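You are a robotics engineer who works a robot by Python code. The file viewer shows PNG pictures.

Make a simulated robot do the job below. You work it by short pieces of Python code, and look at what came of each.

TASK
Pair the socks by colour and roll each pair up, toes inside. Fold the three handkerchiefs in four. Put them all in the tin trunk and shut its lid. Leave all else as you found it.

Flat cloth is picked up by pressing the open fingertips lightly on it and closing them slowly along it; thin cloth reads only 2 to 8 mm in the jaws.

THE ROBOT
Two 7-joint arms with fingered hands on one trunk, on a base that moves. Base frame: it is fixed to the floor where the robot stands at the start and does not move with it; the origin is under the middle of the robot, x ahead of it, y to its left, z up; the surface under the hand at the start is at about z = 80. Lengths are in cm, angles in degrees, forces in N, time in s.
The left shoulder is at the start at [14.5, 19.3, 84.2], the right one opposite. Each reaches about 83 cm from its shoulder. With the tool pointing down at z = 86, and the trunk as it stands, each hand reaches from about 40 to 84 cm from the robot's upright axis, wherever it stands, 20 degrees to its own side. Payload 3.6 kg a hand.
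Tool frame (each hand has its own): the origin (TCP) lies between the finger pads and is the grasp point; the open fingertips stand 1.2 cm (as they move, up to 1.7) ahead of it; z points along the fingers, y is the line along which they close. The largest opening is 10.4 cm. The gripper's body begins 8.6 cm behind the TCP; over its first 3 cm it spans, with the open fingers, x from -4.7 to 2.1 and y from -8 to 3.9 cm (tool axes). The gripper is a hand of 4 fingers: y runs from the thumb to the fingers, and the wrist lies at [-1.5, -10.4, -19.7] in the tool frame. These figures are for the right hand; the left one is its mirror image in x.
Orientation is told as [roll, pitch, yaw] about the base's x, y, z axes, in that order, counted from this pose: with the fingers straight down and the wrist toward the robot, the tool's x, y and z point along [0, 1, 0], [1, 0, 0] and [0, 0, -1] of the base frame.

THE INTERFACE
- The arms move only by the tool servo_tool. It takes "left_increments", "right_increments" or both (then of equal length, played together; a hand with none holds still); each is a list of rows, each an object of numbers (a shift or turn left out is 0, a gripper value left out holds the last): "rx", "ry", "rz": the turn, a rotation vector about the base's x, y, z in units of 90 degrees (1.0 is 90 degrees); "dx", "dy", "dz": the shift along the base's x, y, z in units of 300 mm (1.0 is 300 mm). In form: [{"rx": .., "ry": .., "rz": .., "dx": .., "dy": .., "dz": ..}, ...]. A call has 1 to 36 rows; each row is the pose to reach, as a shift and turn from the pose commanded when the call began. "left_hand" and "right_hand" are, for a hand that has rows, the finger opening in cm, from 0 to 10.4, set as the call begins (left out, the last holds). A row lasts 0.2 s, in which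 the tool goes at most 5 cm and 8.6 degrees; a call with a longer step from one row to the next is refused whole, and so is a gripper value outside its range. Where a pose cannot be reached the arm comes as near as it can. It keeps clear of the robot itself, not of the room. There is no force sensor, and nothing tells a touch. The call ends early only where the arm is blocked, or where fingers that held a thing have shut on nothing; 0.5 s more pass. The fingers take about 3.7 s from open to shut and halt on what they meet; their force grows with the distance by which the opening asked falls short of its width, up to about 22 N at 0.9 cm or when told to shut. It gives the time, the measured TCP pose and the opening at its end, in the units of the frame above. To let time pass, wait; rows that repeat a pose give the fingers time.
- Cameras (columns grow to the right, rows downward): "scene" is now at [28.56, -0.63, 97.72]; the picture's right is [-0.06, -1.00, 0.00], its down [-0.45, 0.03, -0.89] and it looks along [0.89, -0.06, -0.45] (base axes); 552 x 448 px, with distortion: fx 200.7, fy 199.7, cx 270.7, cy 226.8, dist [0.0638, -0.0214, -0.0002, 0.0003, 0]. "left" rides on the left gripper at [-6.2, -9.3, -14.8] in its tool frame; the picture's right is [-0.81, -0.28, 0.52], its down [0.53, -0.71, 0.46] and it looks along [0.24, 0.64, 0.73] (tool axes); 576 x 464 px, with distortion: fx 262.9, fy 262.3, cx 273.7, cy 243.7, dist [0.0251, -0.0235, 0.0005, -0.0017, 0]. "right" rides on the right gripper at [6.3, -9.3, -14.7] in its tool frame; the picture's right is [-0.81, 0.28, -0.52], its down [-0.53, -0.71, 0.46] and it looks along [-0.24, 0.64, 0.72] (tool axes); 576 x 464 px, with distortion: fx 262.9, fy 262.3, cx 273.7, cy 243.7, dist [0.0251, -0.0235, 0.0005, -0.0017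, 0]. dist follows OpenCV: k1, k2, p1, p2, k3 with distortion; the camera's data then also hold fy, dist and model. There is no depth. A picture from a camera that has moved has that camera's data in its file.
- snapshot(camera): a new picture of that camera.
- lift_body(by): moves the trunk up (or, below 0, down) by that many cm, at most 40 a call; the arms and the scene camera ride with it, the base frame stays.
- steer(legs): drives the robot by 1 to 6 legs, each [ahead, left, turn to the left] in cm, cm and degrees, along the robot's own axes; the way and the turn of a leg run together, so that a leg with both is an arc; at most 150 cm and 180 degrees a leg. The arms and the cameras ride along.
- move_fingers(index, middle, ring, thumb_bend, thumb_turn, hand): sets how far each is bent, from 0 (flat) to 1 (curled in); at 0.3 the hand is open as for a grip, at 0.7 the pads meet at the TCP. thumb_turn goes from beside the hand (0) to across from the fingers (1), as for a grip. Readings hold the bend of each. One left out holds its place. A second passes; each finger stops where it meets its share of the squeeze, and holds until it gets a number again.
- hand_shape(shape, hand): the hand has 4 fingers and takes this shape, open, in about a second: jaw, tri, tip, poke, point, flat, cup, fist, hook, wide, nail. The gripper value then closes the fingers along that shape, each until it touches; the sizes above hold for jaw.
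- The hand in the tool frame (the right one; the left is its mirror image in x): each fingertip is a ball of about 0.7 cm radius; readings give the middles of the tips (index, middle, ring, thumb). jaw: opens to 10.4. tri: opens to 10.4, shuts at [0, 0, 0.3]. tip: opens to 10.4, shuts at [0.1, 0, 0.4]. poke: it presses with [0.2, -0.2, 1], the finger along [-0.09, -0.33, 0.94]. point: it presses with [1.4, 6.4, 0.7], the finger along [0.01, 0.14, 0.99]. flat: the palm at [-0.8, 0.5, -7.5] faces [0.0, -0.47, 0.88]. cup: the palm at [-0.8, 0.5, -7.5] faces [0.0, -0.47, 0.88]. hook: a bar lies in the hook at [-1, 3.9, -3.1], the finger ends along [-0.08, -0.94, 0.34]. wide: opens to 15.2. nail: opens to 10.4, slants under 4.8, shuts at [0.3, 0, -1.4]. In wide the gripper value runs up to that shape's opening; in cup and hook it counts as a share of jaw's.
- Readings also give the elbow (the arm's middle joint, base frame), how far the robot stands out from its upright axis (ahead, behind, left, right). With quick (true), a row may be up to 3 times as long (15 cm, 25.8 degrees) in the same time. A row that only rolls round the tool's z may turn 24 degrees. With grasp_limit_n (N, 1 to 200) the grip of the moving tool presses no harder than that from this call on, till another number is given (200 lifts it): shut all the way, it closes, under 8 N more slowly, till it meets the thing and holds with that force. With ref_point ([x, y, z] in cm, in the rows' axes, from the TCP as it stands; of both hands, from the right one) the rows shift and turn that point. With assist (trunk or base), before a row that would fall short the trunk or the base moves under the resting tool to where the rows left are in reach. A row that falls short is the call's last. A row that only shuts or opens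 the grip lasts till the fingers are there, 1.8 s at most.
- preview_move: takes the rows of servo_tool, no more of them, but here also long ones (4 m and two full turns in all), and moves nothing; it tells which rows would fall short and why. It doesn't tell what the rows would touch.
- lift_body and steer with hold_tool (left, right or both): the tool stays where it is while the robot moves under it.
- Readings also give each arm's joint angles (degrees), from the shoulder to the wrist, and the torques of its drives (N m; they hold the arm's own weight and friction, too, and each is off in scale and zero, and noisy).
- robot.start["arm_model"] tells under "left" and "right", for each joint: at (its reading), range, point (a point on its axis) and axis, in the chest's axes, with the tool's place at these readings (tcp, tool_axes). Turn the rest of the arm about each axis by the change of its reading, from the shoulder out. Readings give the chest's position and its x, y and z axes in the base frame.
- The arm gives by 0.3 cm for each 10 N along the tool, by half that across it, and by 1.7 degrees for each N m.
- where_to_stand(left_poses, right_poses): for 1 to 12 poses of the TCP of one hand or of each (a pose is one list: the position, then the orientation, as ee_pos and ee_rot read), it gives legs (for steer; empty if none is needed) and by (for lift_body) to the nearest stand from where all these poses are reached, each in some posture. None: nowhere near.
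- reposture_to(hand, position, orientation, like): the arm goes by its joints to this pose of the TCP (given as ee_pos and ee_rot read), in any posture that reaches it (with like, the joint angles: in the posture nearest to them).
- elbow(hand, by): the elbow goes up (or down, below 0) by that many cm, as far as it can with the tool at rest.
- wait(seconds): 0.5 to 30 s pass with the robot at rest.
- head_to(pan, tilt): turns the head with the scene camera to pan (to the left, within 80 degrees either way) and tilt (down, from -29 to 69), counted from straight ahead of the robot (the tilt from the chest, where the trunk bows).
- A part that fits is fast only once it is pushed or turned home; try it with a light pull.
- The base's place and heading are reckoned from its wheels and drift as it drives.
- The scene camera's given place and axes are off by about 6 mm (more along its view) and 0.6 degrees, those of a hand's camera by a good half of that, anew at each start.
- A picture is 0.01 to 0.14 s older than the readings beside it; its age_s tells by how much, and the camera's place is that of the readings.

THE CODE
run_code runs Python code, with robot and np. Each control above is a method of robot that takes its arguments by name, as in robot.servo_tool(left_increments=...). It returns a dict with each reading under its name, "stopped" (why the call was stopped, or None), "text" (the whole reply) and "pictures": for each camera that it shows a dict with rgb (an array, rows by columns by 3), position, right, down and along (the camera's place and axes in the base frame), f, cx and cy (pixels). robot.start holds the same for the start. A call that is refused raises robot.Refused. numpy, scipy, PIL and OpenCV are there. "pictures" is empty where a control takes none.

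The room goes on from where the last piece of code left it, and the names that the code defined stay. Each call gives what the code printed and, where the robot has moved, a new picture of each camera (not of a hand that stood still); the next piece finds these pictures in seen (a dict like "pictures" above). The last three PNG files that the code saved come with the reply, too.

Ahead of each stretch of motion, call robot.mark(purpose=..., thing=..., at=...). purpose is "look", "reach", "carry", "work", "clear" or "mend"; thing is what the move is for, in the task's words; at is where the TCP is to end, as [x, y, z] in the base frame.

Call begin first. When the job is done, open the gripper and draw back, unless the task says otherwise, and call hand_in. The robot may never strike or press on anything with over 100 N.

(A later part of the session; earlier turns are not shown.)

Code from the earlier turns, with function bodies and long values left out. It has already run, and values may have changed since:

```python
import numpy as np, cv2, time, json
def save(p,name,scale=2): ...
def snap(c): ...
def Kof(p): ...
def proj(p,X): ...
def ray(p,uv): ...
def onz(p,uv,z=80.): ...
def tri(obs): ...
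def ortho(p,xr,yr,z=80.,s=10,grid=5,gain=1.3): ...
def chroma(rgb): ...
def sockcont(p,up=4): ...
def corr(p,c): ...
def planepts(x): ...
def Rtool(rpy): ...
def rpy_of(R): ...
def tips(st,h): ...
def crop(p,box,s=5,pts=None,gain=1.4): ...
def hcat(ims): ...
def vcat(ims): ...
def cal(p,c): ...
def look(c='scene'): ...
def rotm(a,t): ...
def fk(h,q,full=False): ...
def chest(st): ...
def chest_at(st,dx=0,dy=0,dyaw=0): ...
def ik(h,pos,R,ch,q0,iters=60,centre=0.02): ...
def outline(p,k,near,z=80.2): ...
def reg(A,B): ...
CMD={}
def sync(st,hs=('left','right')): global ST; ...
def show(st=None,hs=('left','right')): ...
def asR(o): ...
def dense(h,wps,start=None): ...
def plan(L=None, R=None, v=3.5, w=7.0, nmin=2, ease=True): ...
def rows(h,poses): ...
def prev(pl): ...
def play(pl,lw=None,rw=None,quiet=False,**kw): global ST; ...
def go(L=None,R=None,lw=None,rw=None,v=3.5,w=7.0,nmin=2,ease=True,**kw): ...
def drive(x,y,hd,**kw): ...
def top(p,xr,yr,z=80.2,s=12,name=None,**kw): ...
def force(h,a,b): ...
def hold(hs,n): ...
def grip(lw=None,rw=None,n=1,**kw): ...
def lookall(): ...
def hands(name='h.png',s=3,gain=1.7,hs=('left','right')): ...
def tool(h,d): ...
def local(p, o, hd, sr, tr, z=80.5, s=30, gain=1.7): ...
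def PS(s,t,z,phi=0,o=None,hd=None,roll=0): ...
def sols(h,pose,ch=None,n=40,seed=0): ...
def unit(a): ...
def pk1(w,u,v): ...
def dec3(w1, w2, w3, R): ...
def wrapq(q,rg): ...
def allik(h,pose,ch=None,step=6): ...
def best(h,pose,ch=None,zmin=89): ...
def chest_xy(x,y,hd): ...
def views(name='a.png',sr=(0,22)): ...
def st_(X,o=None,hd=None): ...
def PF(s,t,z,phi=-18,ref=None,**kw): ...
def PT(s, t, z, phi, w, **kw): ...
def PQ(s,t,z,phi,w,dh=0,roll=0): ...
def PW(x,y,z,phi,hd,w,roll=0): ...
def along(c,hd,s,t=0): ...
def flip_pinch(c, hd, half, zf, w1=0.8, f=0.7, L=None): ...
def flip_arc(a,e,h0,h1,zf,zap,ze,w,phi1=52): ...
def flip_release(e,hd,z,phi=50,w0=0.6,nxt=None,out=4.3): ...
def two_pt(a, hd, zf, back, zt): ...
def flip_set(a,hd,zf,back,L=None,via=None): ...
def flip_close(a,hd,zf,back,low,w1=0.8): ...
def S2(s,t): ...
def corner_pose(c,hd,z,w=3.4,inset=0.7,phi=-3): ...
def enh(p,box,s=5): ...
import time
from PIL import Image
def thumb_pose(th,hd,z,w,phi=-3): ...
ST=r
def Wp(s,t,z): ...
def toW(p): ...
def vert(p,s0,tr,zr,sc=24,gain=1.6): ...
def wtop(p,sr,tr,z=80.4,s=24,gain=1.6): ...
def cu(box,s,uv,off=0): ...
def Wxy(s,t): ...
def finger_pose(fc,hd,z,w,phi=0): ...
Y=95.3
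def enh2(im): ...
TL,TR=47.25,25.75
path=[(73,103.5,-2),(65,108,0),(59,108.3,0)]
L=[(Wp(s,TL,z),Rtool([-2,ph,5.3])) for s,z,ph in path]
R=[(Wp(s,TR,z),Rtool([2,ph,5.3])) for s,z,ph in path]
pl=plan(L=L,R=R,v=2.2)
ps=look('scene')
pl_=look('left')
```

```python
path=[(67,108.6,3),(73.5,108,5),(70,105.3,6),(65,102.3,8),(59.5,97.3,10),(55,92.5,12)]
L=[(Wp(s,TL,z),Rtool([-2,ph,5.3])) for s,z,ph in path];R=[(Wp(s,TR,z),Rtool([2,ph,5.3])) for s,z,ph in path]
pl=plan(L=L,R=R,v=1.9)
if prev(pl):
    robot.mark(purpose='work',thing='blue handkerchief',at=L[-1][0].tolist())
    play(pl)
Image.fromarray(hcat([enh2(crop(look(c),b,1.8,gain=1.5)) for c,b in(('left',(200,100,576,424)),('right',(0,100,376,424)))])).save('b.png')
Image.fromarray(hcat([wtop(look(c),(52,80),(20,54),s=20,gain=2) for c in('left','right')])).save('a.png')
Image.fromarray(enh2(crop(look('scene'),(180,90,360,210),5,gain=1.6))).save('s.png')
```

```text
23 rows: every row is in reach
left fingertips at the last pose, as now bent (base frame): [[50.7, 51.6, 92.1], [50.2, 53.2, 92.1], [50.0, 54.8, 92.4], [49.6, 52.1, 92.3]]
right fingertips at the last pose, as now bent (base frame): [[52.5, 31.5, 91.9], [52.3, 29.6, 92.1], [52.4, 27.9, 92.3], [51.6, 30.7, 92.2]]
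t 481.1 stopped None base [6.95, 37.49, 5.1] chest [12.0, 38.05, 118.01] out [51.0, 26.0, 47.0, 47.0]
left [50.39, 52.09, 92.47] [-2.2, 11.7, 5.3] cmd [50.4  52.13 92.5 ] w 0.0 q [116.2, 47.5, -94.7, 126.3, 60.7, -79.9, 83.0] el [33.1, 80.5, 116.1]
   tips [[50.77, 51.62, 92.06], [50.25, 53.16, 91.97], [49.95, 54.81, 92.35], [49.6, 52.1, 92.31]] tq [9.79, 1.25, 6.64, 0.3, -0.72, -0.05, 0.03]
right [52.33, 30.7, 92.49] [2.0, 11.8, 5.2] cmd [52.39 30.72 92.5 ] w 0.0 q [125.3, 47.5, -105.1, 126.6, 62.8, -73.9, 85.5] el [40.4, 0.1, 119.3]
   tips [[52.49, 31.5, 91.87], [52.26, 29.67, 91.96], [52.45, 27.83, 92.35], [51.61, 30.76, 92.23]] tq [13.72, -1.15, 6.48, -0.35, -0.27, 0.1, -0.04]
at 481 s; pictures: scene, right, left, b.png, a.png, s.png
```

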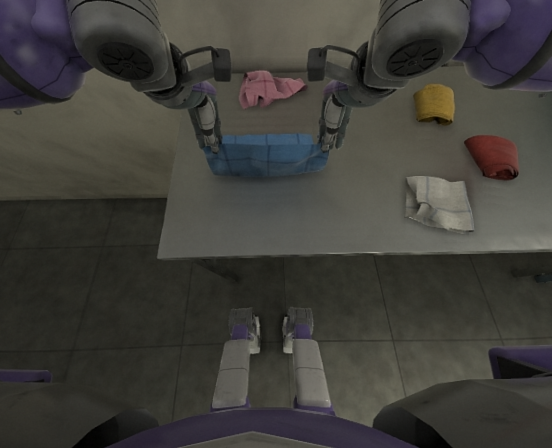

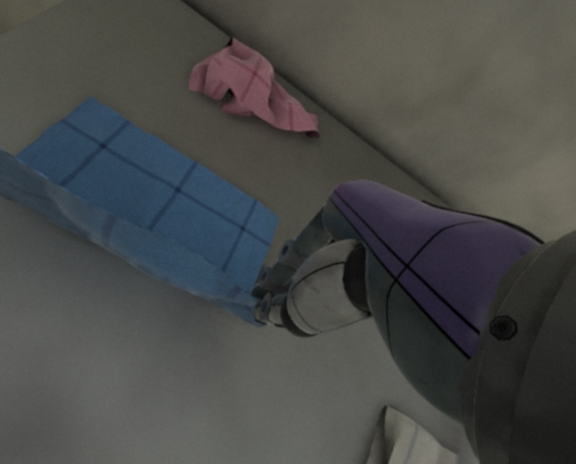

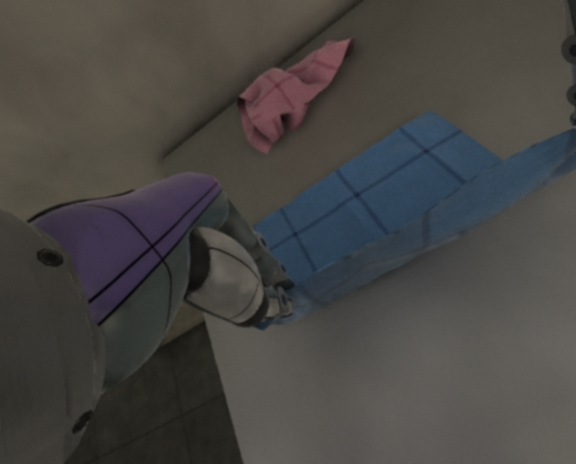

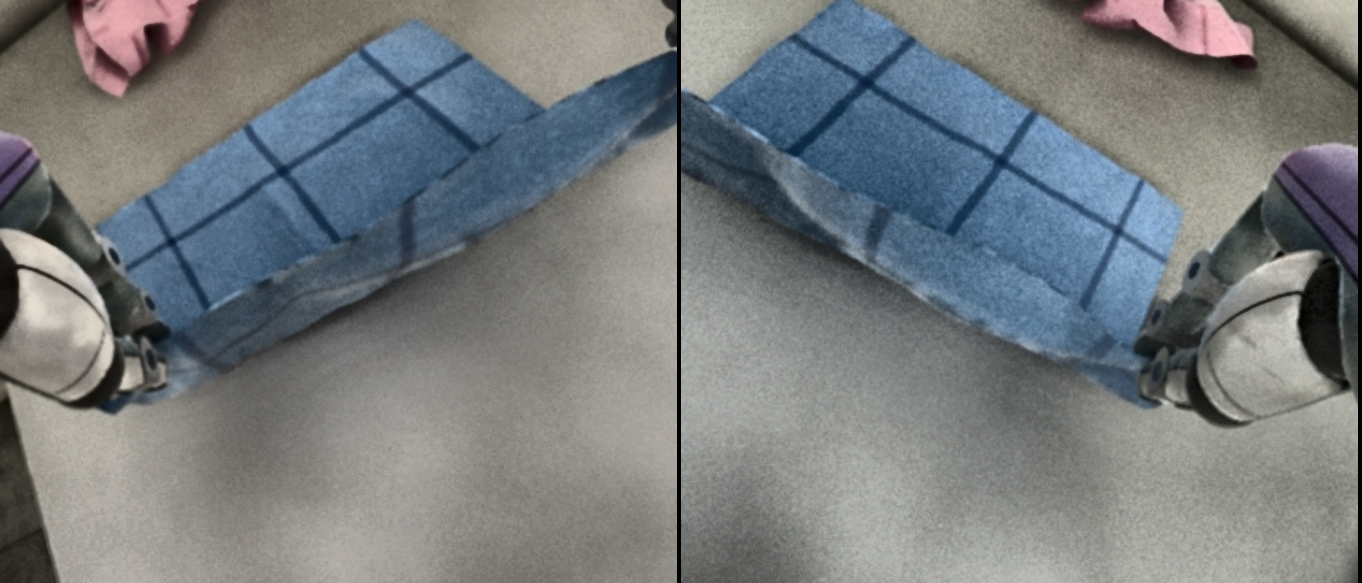

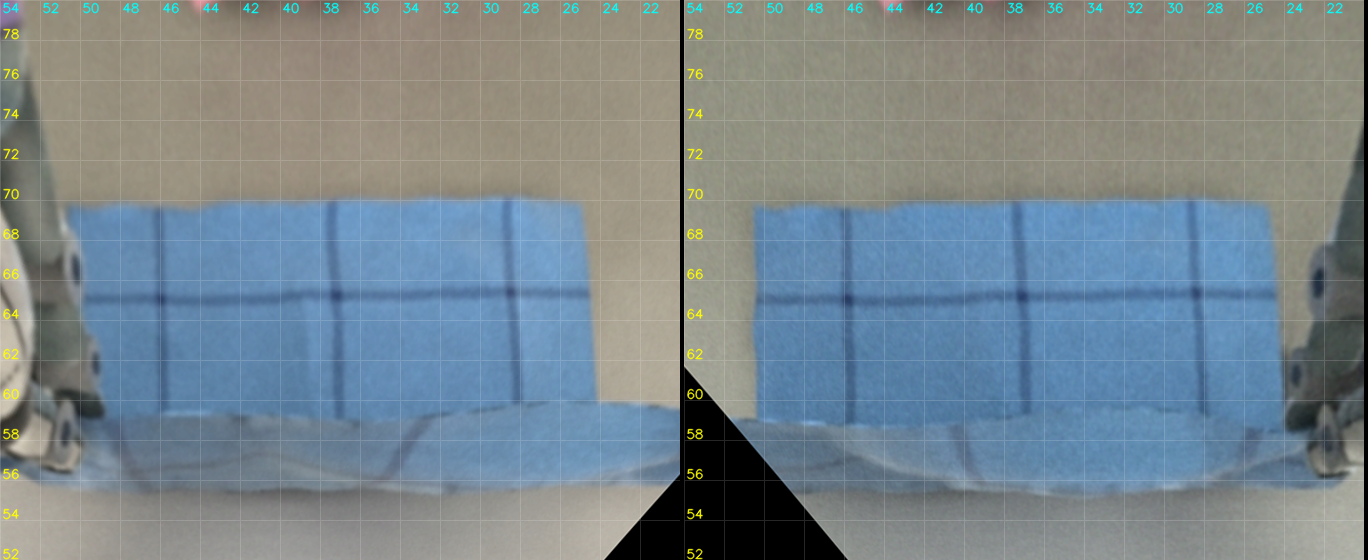

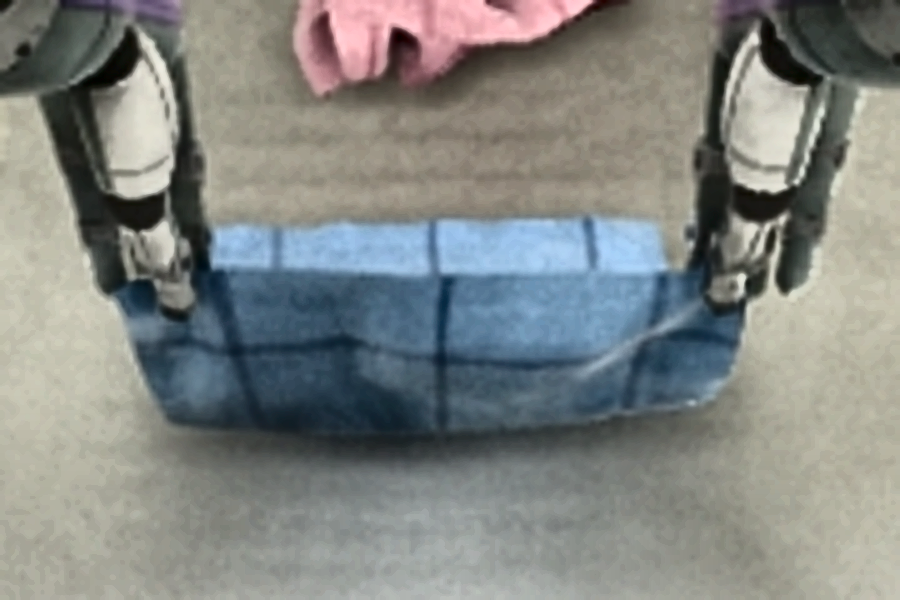

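```python
path=[(57,89.6,18,.3),(62.5,85.9,25,.8),(67.7,82.7,30,1)]
L=[(Wp(s-0.15*k,TL+0.65*k,z),Rtool([-1,ph,5.3])) for s,z,ph,k in path];R=[(Wp(s+0.15*k,TR+0.65*k,z),Rtool([1,ph,5.3])) for s,z,ph,k in path]
pl=plan(L=L,R=R,v=1.5)
if prev(pl):
    robot.mark(purpose='work',thing='blue handkerchief',at=L[-1][0].tolist())
    play(pl)
Image.fromarray(hcat([enh2(crop(look(c),b,1.8,gain=1.5)) for c,b in(('left',(200,140,576,464)),('right',(0,140,376,464)))])).save('b.png')
Image.fromarray(hcat([wtop(look(c),(52,76),(20,54),s=20,z=80.7,gain=2) for c in('left','right')])).save('a.png')
```

```text
13 rows: every row is in reach
left fingertips at the last pose, as now bent (base frame): [[63.1, 53.4, 82.2], [62.5, 55.0, 82.3], [62.5, 56.6, 82.7], [62.1, 53.9, 82.8]]
right fingertips at the last pose, as now bent (base frame): [[65.1, 33.3, 82.1], [64.9, 31.4, 82.2], [65.1, 29.7, 82.6], [64.3, 32.5, 82.6]]
t 484.2 stopped None base [6.95, 37.49, 5.1] chest [11.97, 38.05, 118.09] out [66.0, 26.0, 37.0, 37.0]
left [62.87, 53.92, 82.73] [-1.1, 29.9, 5.0] cmd [62.84 53.93 82.7 ] w 0.0 q [106.7, 25.8, -94.0, 68.3, 79.4, -72.3, 45.0] el [39.61, 71.0, 111.3]
   tips [[63.1, 53.44, 82.23], [62.59, 54.99, 82.28], [62.44, 56.64, 82.72], [62.07, 53.94, 82.83]] tq [14.44, 0.18, 6.6, 0.0, 0.01, -0.01, -0.02]
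right [64.99, 32.61, 82.68] [1.1, 29.6, 5.5] cmd [65.12 32.55 82.7 ] w 0.0 q [111.3, 24.1, -102.8, 67.7, 85.4, -67.6, 46.4] el [45.7, 11.7, 113.1]
   tips [[64.94, 33.38, 82.01], [64.78, 31.56, 82.24], [65.11, 29.74, 82.63], [64.44, 32.57, 82.67]] tq [19.46, -0.14, 5.73, 0.06, -0.08, 0.22, 0.02]
at 484 s; pictures: scene, right, left, b.png, a.png
```

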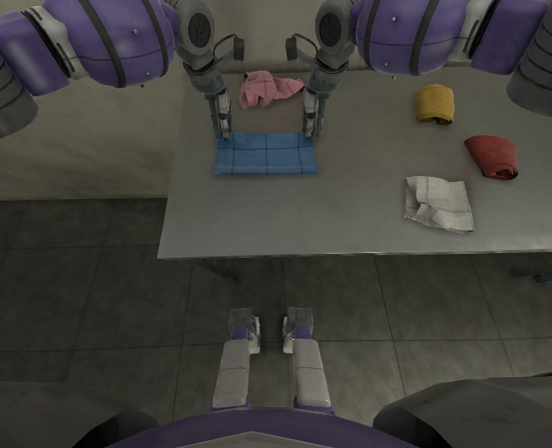

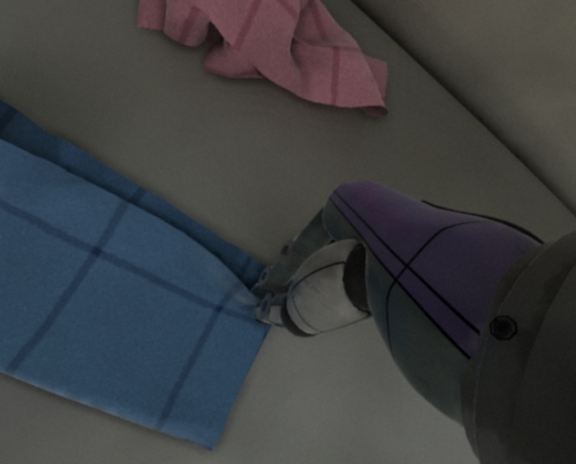

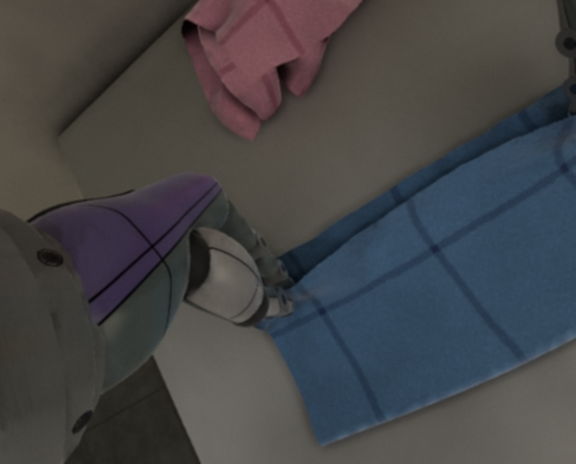

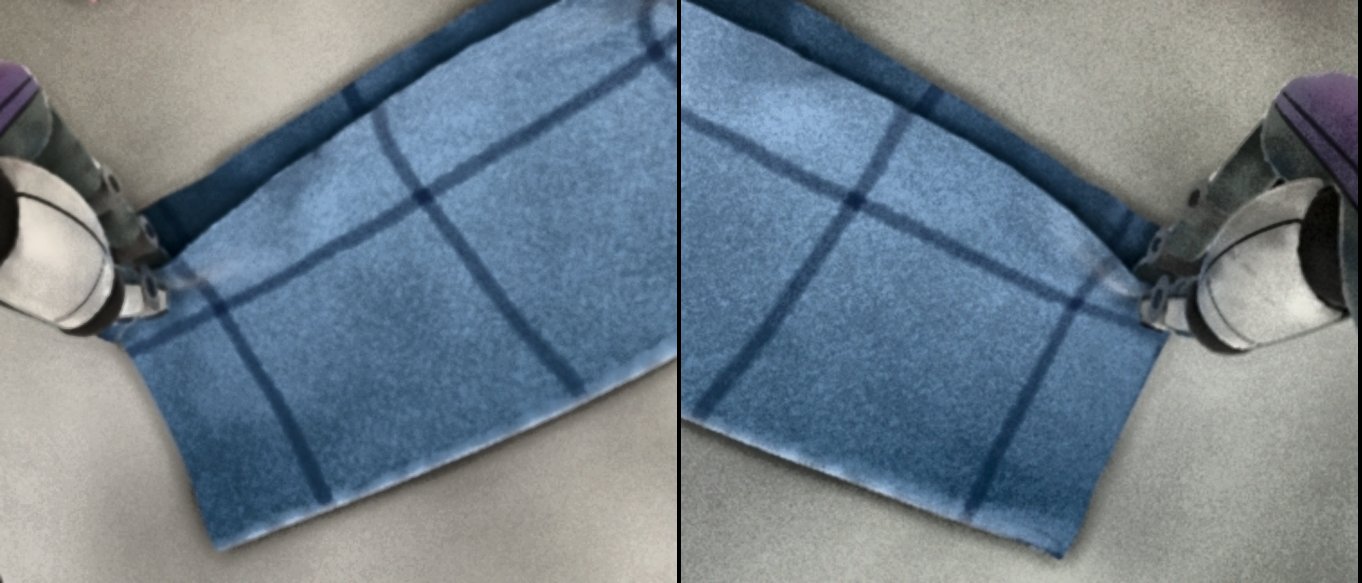

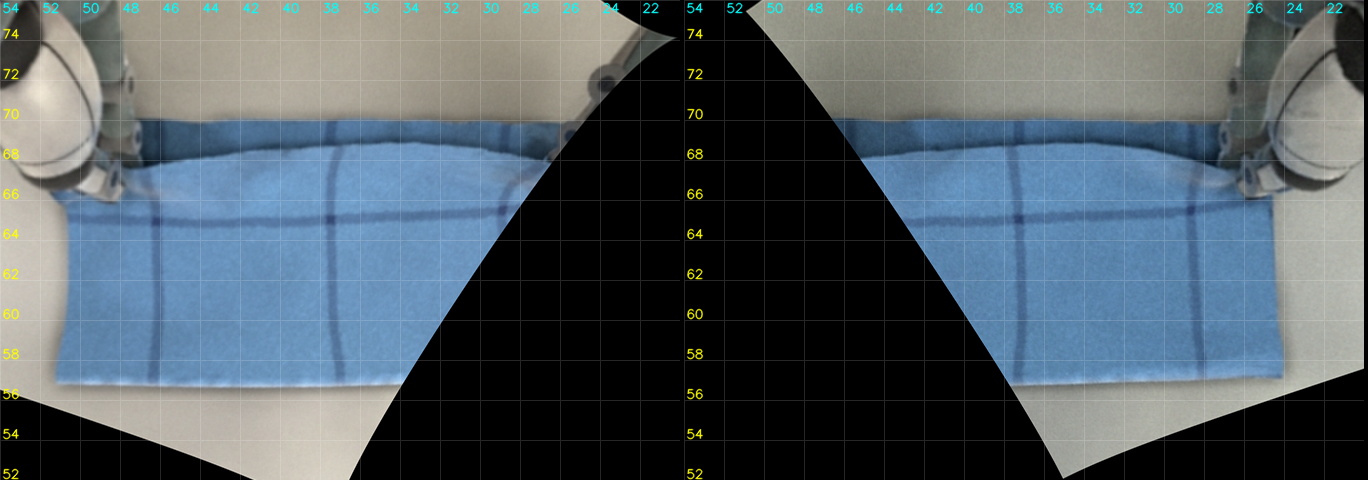

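```python
robot.mark(purpose='clear',thing='blue handkerchief',at=Wp(71,26,87).tolist())
pL,pR=CMD['left'][0],CMD['right'][0]
go(L=[(pL+Wp(0.3,0,0.25),None)],R=[(pR+Wp(0.3,0,0.25),None)],lw=2.2,rw=2.2,nmin=5,ease=False,grasp_limit_n=200,quiet=True)
go(L=[(pL+Wp(2.6,0.3,0.5),None),(pL+Wp(3.5,1.5,4.5),Rtool([0,24,0]))],R=[(pR+Wp(2.6,-0.3,0.5),None),(pR+Wp(3.2,0,4.5),Rtool([0,24,12]))],v=1.6,quiet=True)
c=Wp(63.0,37.6,0);Rg=Rtool([0,-0.6,95.3])
L=[(Wp(69,53,90),Rtool([0,15,-12])),(Wp(66,57,94),Rtool([0,0,-25]))]
R=[(Wp(67.5,31,88.5),Rtool([0,12,55])),(c+[0,0,84.2],Rg)]
pl=plan(L=L,R=R,v=3,w=7)
if prev(pl):
    robot.mark(purpose='reach',thing='blue handkerchief',at=(c+[0,0,81]).tolist())
    play(pl,rw=7.0)
Image.fromarray(hcat([wtop(look(c_),(52,76),(20,54),s=20,z=80.6,gain=2) for c_ in('scene','right')])).save('a.png')
print(toW(tips(ST,'right')).round(1))
```

```text
15 rows: every row is in reach
left fingertips at the last pose, as now bent (base frame): [[61.9, 61.5, 93.6], [62.6, 63.1, 93.6], [63.4, 64.6, 94.0], [58.7, 63.7, 93.7]]
right fingertips at the last pose, as now bent (base frame): [[58.4, 45.0, 83.8], [60.1, 45.3, 83.8], [61.7, 45.4, 84.2], [59.4, 41.4, 83.9]]
t 491.5 stopped None base [6.95, 37.49, 5.1] chest [11.97, 38.04, 118.07] out [62.0, 26.0, 52.0, 38.0]
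left [60.48, 62.86, 94.03] [0.0, -0.1, -25.2] cmd [60.45 62.85 94.  ] w 2.32 q [113.1, 60.1, -90.0, 104.4, 75.8, -50.9, 18.1] el [27.5, 84.5, 115.6]
   tips [[61.83, 61.52, 93.7], [62.56, 63.12, 93.7], [63.46, 64.51, 94.01], [58.63, 63.69, 93.68]] tq [10.31, 1.3, 7.56, -0.21, -0.02, 0.37, 0.02]
right [59.19, 43.29, 84.25] [-0.1, -0.7, 95.3] cmd [59.26 43.26 84.2 ] w 6.94 q [101.2, 27.0, -88.5, 79.4, 103.7, -52.8, -48.0] el [44.4, 10.1, 108.9]
   tips [[58.13, 47.48, 83.93], [59.92, 47.6, 83.93], [61.52, 47.84, 84.23], [59.63, 39.07, 83.97]] tq [17.98, -0.74, 6.52, 1.29, 0.52, 0.31, -0.01]
[[62.3 41.9 83.9]
 [64.1 41.9 83.9]
 [65.7 41.9 84.2]
 [63.  33.4 84. ]]
at 491 s; pictures: scene, right, left, a.png
```

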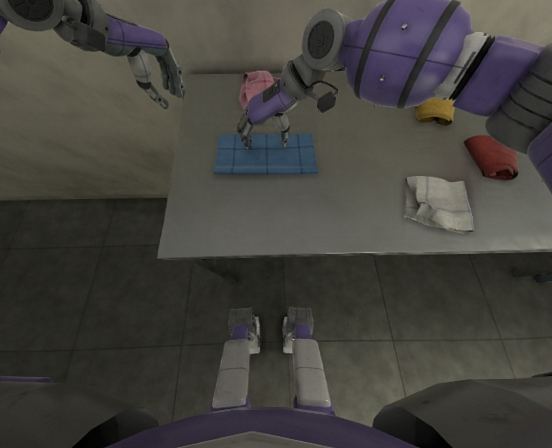

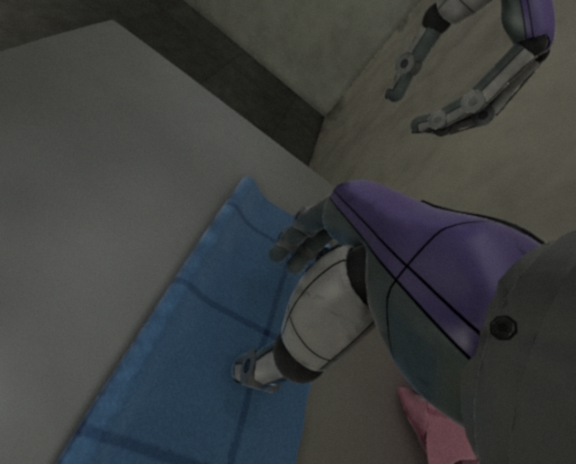

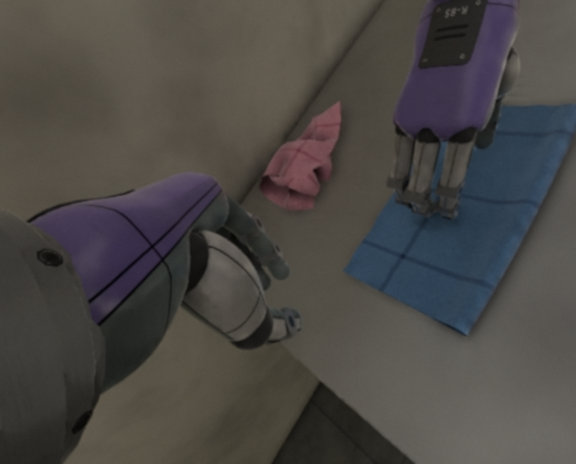

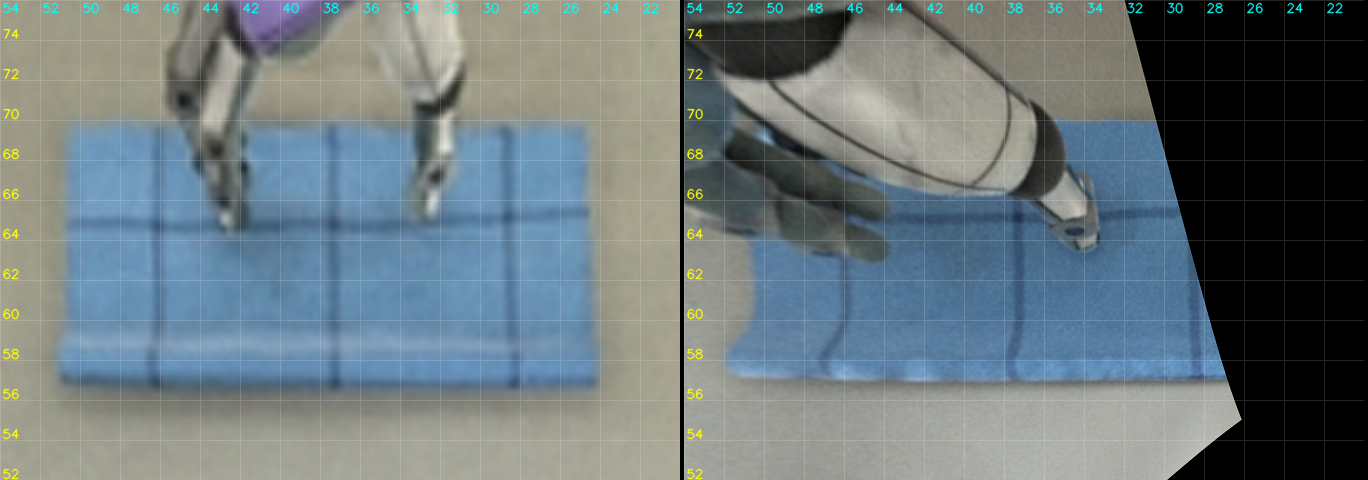

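```python
go(R=[(c+[0,0,80.95],Rg)],v=1.1,nmin=3,quiet=True)
grip(rw=0,n=4,grasp_limit_n=7)
ims=[crop(look('right'),(100,160,400,460),2,gain=1.8)]
print(ST['right_gripper_width'] if 'right_gripper_width' in ST else [k for k in ST if 'right' in k])
Image.fromarray(hcat(ims+[crop(look('left'),(320,90,576,346),2.3,gain=1.8)])).save('a.png')
```

```text
t 496.6 stopped None base [6.95, 37.49, 5.1] chest [11.93, 38.05, 118.07] out [62.0, 26.0, 52.0, 37.0]
right [59.25, 43.36, 81.3] [-0.2, -0.7, 95.2] cmd [59.26 43.26 80.95] w 0.0 q [98.9, 25.7, -90.0, 76.2, 104.2, -50.3, -51.2] el [44.2, 10.8, 107.6]
   tips [[58.6, 43.51, 80.92], [60.29, 43.75, 80.96], [61.95, 43.57, 81.19], [59.44, 41.96, 80.89]] tq [14.0, 0.08, 3.97, 0.7, -0.07, -0.1, -0.1]
['right_ee_pos', 'right_ee_rot', 'right_width', 'right_shape', 'right_bend', 'right_fingertips', 'right_joint angles', 'right_joint torques', 'right_elbow', "right joints allow a turn about the tool's z of"]
at 497 s; pictures: scene, right, a.png
```

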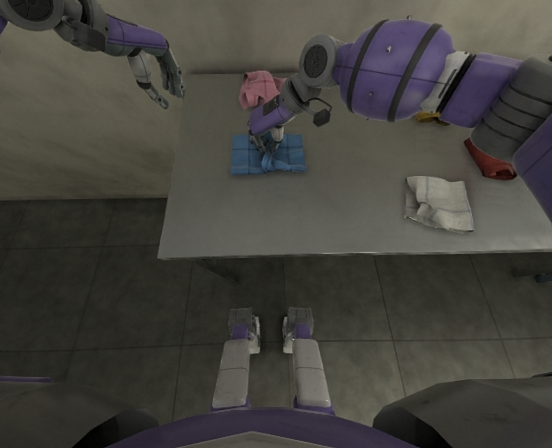

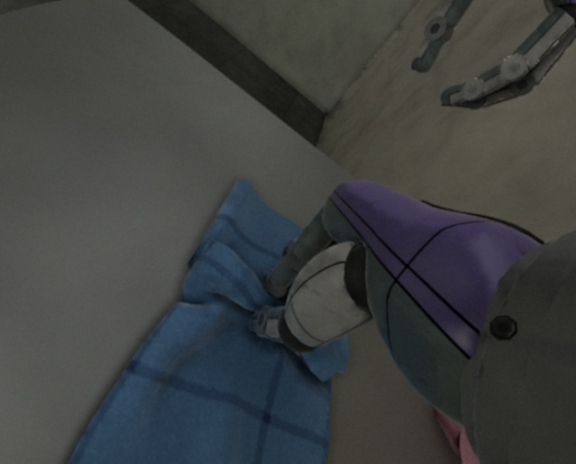

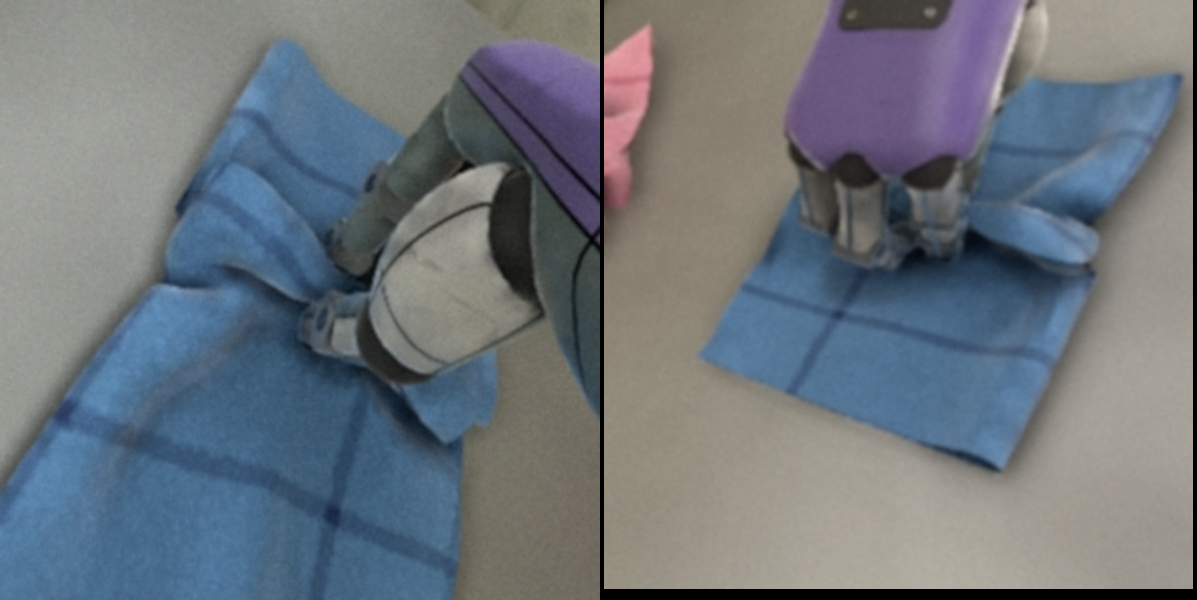

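```python
robot.mark(purpose='work',thing='blue handkerchief',at=Wp(48,32,93).tolist())
R=[(c+[0,0,86],None),(Wp(59.5,37,92.3),Rtool([0,-3,Y])),(Wp(48,33,93.3),Rtool([0,-6,Y]))]
go(R=R,v=2.0)
Image.fromarray(hcat([crop(look('scene'),(220,120,350,240),5,gain=1.8),crop(look('right'),(100,160,400,460),2,gain=1.8)])).save('a.png')
```

```text
t 500.1 stopped None base [6.95, 37.49, 5.1] chest [11.98, 38.05, 118.06] out [62.0, 26.0, 52.0, 49.0]
right [44.7, 37.23, 93.32] [0.0, -5.8, 95.2] cmd [44.75 37.29 93.3 ] w 0.0 q [108.2, 53.7, -89.4, 125.4, 97.6, -47.3, -24.7] el [38.2, -2.4, 113.6]
   tips [[44.13, 37.59, 93.03], [45.76, 37.66, 92.99], [47.4, 37.45, 93.2], [44.89, 36.05, 92.78]] tq [11.84, 0.58, 6.67, 1.41, 0.38, 0.55, -0.04]
at 500 s; pictures: scene, right, a.png
```

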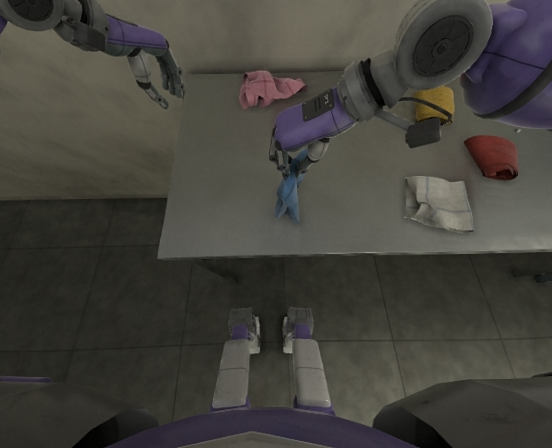

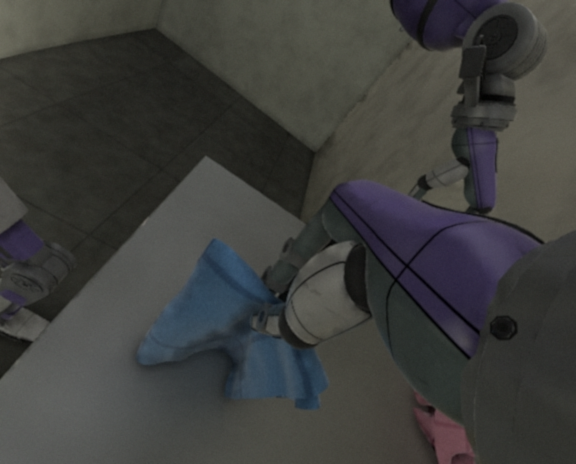

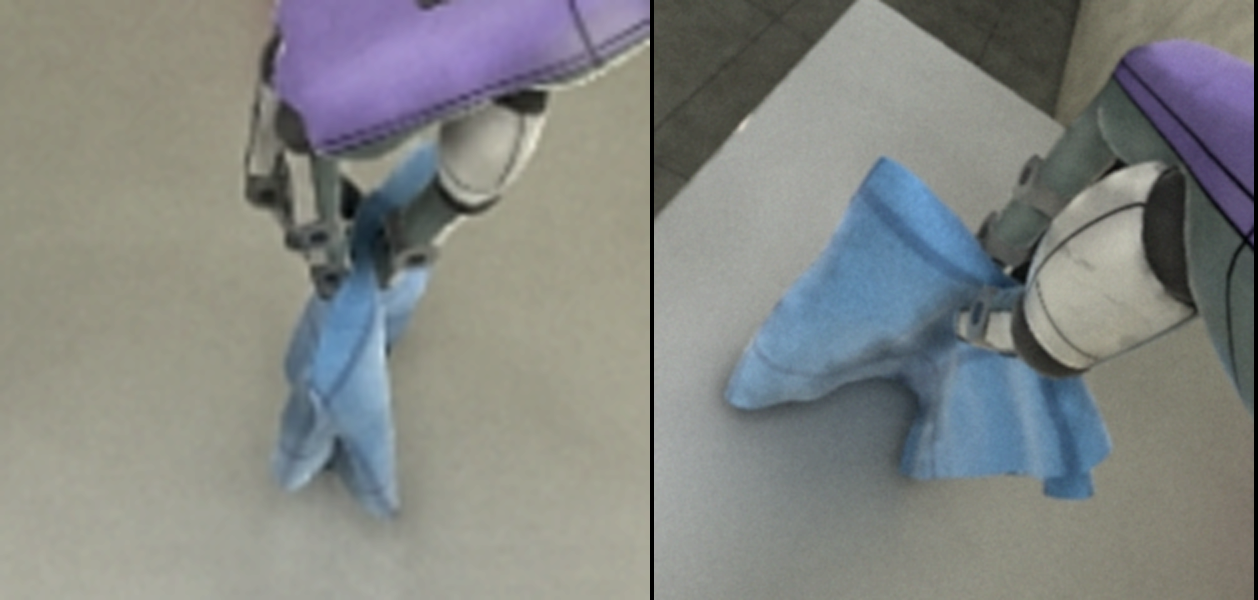

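```python
R=[(Wp(48,29.5,91.0),Rtool([0,-12,Y])),(Wp(48,25,88.3),Rtool([0,-22,Y])),(Wp(48,21,85.4),Rtool([0,-31,Y])),(Wp(48,17.2,83.1),Rtool([0,-38,Y]))]
pl=plan(R=R,v=1.6,w=5)
if prev(pl):
    robot.mark(purpose='work',thing='blue handkerchief',at=R[-1][0].tolist())
    play(pl)
Image.fromarray(hcat([crop(look('scene'),(280,160,410,250),5,gain=1.8),crop(look('right'),(120,180,400,440),2.2,gain=1.8)])).save('a.png')
```

```text
14 rows: every row is in reach
right fingertips at the last pose, as now bent (base frame): [[45.5, 22.1, 83.0], [47.2, 22.1, 83.0], [48.8, 21.9, 83.0], [46.2, 20.9, 82.0]]
t 504.0 stopped None base [6.95, 37.49, 5.1] chest [11.99, 38.05, 118.01] out [62.0, 26.0, 52.0, 54.0]
right [46.11, 21.55, 83.07] [-0.1, -38.0, 95.4] cmd [46.21 21.56 83.1 ] w 0.0 q [64.5, 70.3, -69.8, 92.8, 158.3, -61.5, -115.7] el [26.8, -8.5, 107.2]
   tips [[45.54, 22.0, 83.04], [47.15, 22.11, 82.97], [48.8, 21.84, 82.95], [46.26, 20.84, 81.98]] tq [9.46, 7.7, 5.53, 2.16, 0.71, -0.42, 0.06]
at 504 s; pictures: scene, right, a.png
```

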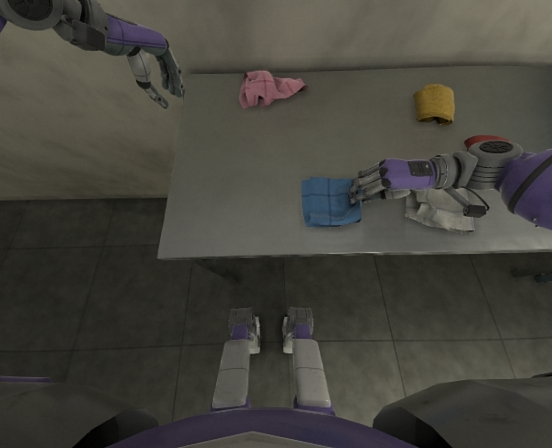

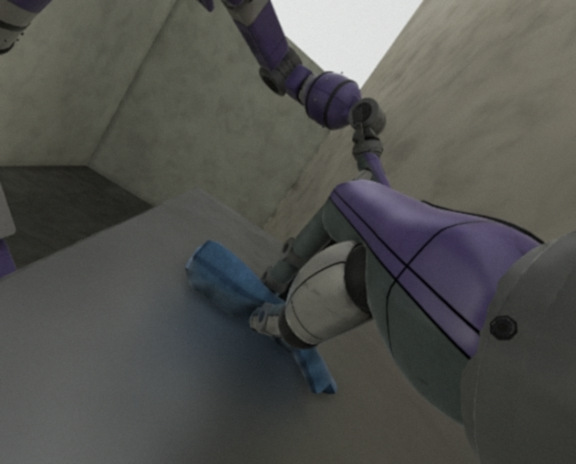

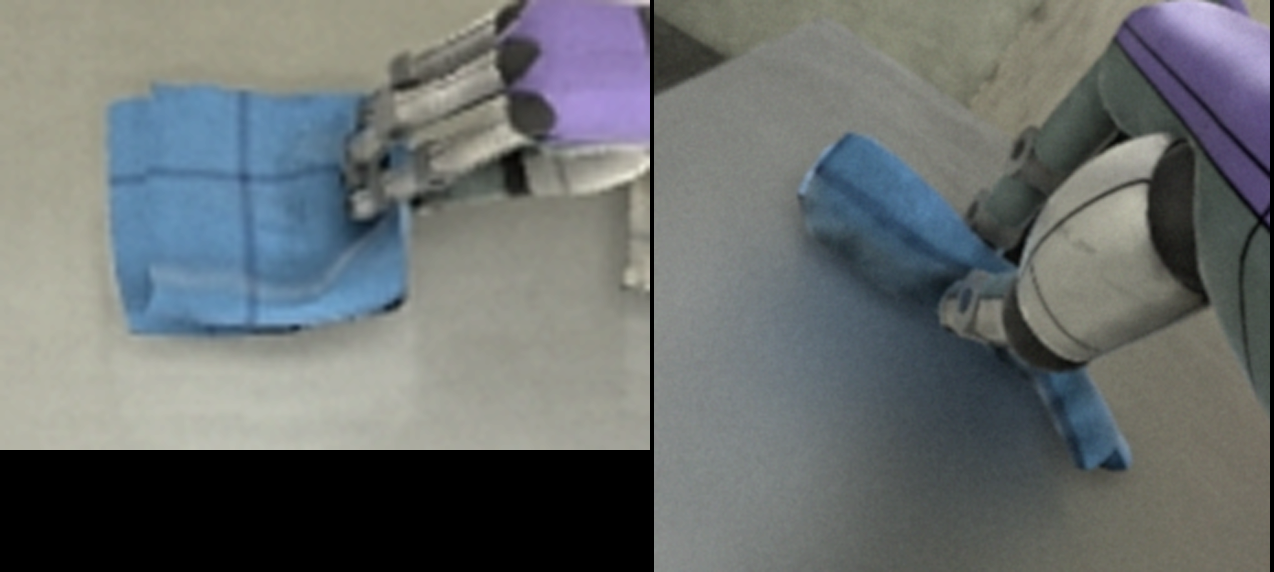

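```python
robot.mark(purpose='clear',thing='blue handkerchief',at=Wp(52,14,93).tolist())
go(R=[(Wp(48,17.2,83.35),None)],rw=3.0,nmin=6,ease=False,grasp_limit_n=200,quiet=True)
go(R=[(Wp(48,13.4,83.5),None),(Wp(48,12.2,86.3),Rtool([0,-30,Y])),(Wp(53,13,93),Rtool([0,-12,75]))],v=2.2)
ps=look('scene');pl_=look('left');pr=look('right')
Image.fromarray(wtop(ps,(34,60),(-12,32),z=81,s=20,gain=1.9)).save('b.png')
Image.fromarray(hcat([enh2(crop(ps,(230,60,315,118),8,gain=1.6)),enh2(crop(pl_,(245,90,355,220),4,gain=1.6))])).save('a.png')
Image.fromarray(hcat([wtop(p_,(76,96),(20,52),z=81,s=21,gain=1.9) for p_ in(ps,pl_)])).save('c.png')
```

```text
t 508.9 stopped None base [6.95, 37.49, 5.1] chest [11.95, 38.04, 118.14] out [62.0, 26.0, 51.0, 56.0]
right [51.56, 17.85, 93.02] [0.0, -12.0, 74.7] cmd [51.57 17.84 93.  ] w 3.14 q [69.8, 81.3, -51.0, 113.7, 118.8, -49.8, -54.9] el [24.29, -10.8, 113.3]
   tips [[51.63, 20.1, 93.07], [53.16, 19.65, 93.1], [54.75, 19.14, 93.46], [50.89, 15.74, 92.28]] tq [9.17, 7.13, 6.87, 1.33, 0.48, 0.37, 0.06]
at 509 s; pictures: scene, right, b.png, a.png, c.png
```

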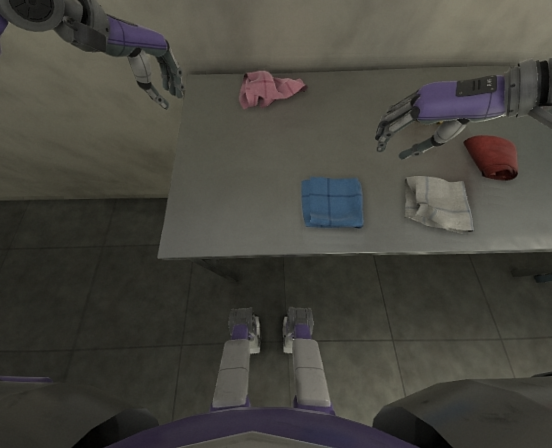

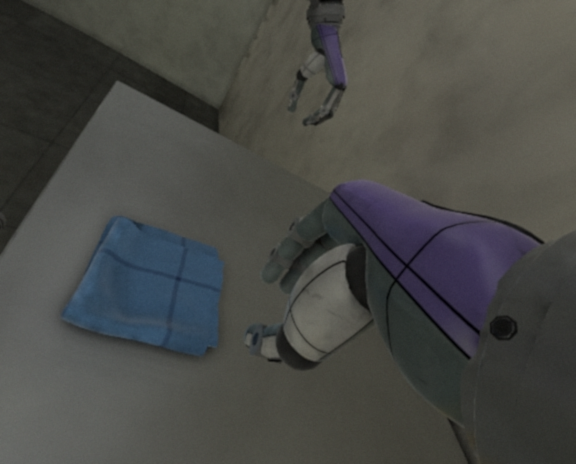

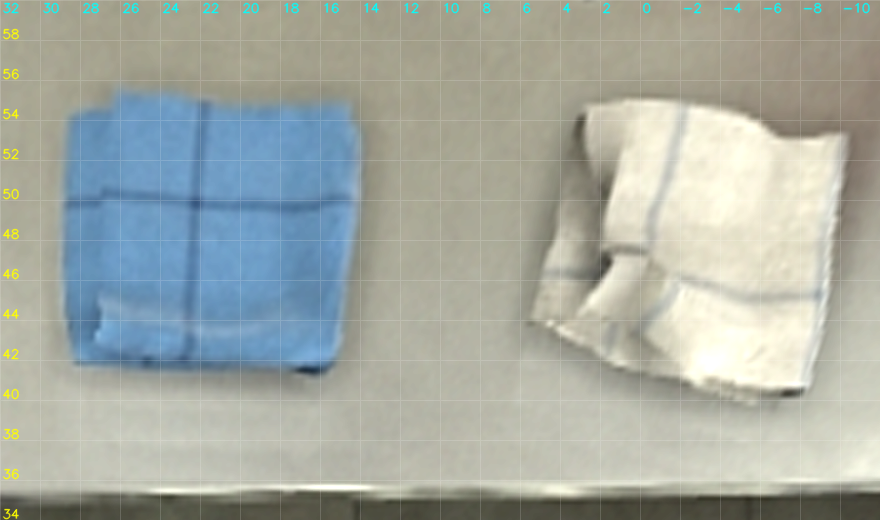

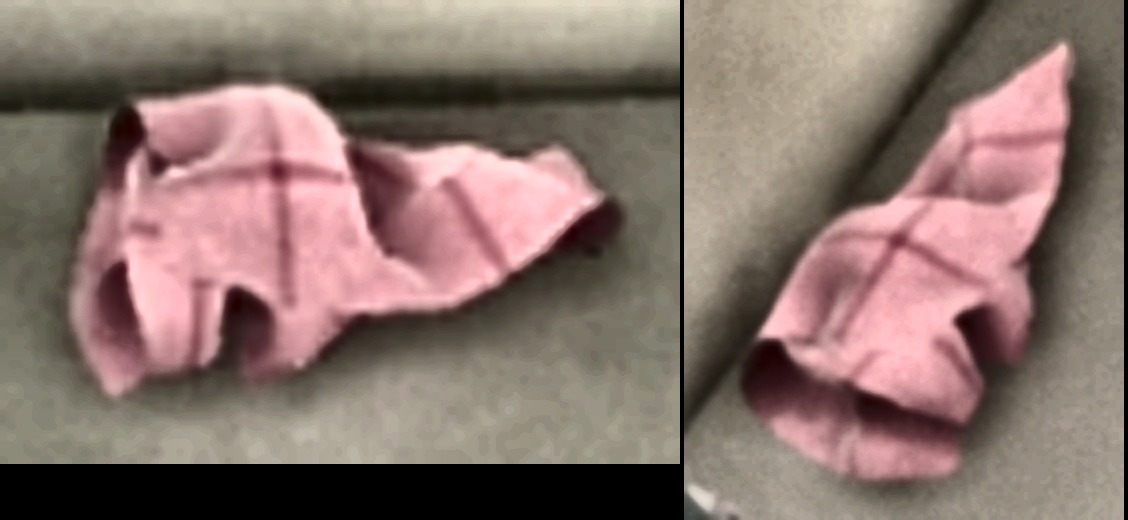

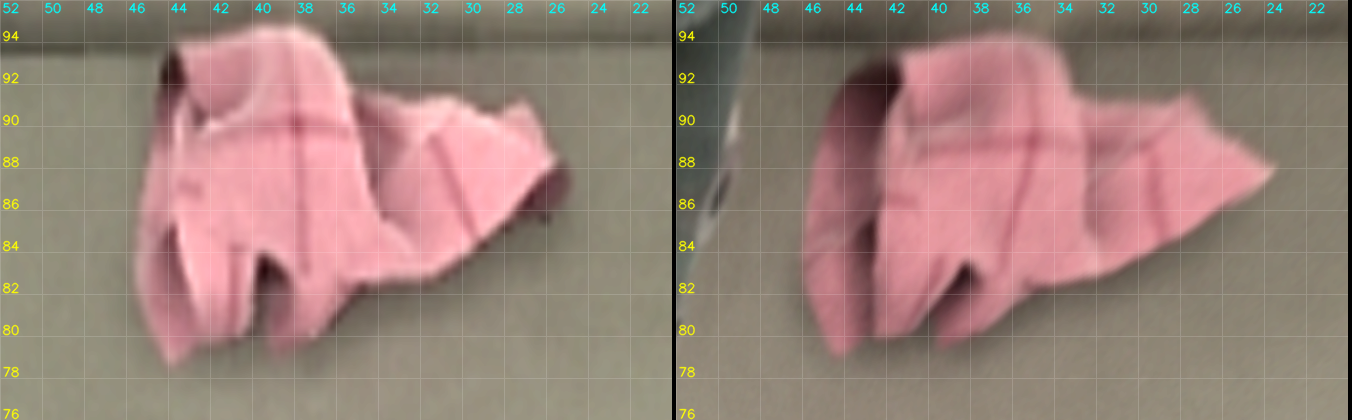

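```python
for nm,a,b in [('upper',(160,372),(972,422)),('lower',(118,393),(955,470)),('arch',(125,262),(850,385)),('notch',(235,288),(985,302)),('c3',(248,378),(1012,362))]:
    X,e=tri([(ps,cu((230,60),8,a)),(pl_,cu((245,90),4,b,684))]);print(nm,toW(X).round(1),np.round(e,2))
robot.mark(purpose='reach',thing='pink handkerchief',at=Wp(80,43,82).tolist())
b=Wp(17.5,36.7,0);drive(b[0],b[1],5.3)
go(L=[(Wp(77,49,88),Rtool([0,-25,-55]))],lw=3.5,v=2.5)
ps=look('scene');pl_=look('left')
Image.fromarray(hcat([enh2(crop(ps,(215,70,325,145),7,gain=1.6)),enh2(crop(pl_,(240,170,400,330),3.5,gain=1.6))])).save('a.png')
```

```text
upper [79.9 42.2 80.8] [0.04 0.04]
lower [80.1 43.9 79.9] [0.02 0.02]
arch [84.  43.3 82.5] [0.48 0.48]
notch [79.8 39.3 84. ] [0.05 0.05]
c3 [80.5 39.  80.1] [0. 0.]
t 510.2 stopped None base [13.64, 38.52, 5.6] chest [19.1, 38.71, 118.14] out [62.0, 26.0, 51.0, 56.0]
left [67.5, 63.75, 93.98] [0.0, 0.0, -24.9] cmd [67.5  63.75 93.98] w 2.32 q [113.0, 60.0, -90.0, 104.4, 75.8, -50.8, 18.1] el [34.4, 85.3, 115.7]
   tips [[68.85, 62.42, 93.65], [69.58, 64.02, 93.65], [70.48, 65.41, 93.96], [65.64, 64.57, 93.63]] tq [10.54, 0.84, 7.81, -0.23, -0.06, 0.41, -0.02]
right [58.78, 18.67, 92.99] [0.0, -12.0, 75.0] cmd [58.78 18.67 92.99] w 3.14 q [69.7, 81.3, -51.0, 113.7, 119.1, -49.8, -55.2] el [31.6, -10.1, 113.3]
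   tips [[58.83, 20.92, 93.04], [60.37, 20.48, 93.07], [61.97, 19.97, 93.43], [58.12, 16.55, 92.25]] tq [8.39, 7.3, 6.79, 1.18, 0.58, 0.3, 0.01]
t 512.2 stopped None base [13.67, 38.52, 5.6] chest [19.07, 38.71, 118.14] out [65.0, 26.0, 48.0, 56.0]
left [72.13, 55.89, 87.99] [0.0, -25.3, -54.9] cmd [72.14 55.9  88.  ] w 3.47 q [86.2, 49.0, -70.9, 83.2, 120.3, -33.5, -58.7] el [36.5, 81.6, 106.2]
   tips [[73.08, 53.53, 88.73], [74.36, 54.55, 88.67], [75.67, 55.72, 89.06], [70.87, 57.65, 86.63]] tq [11.81, 3.4, 6.85, 1.45, 0.58, 0.31, 0.01]
at 512 s; pictures: scene, right, left, a.png
```

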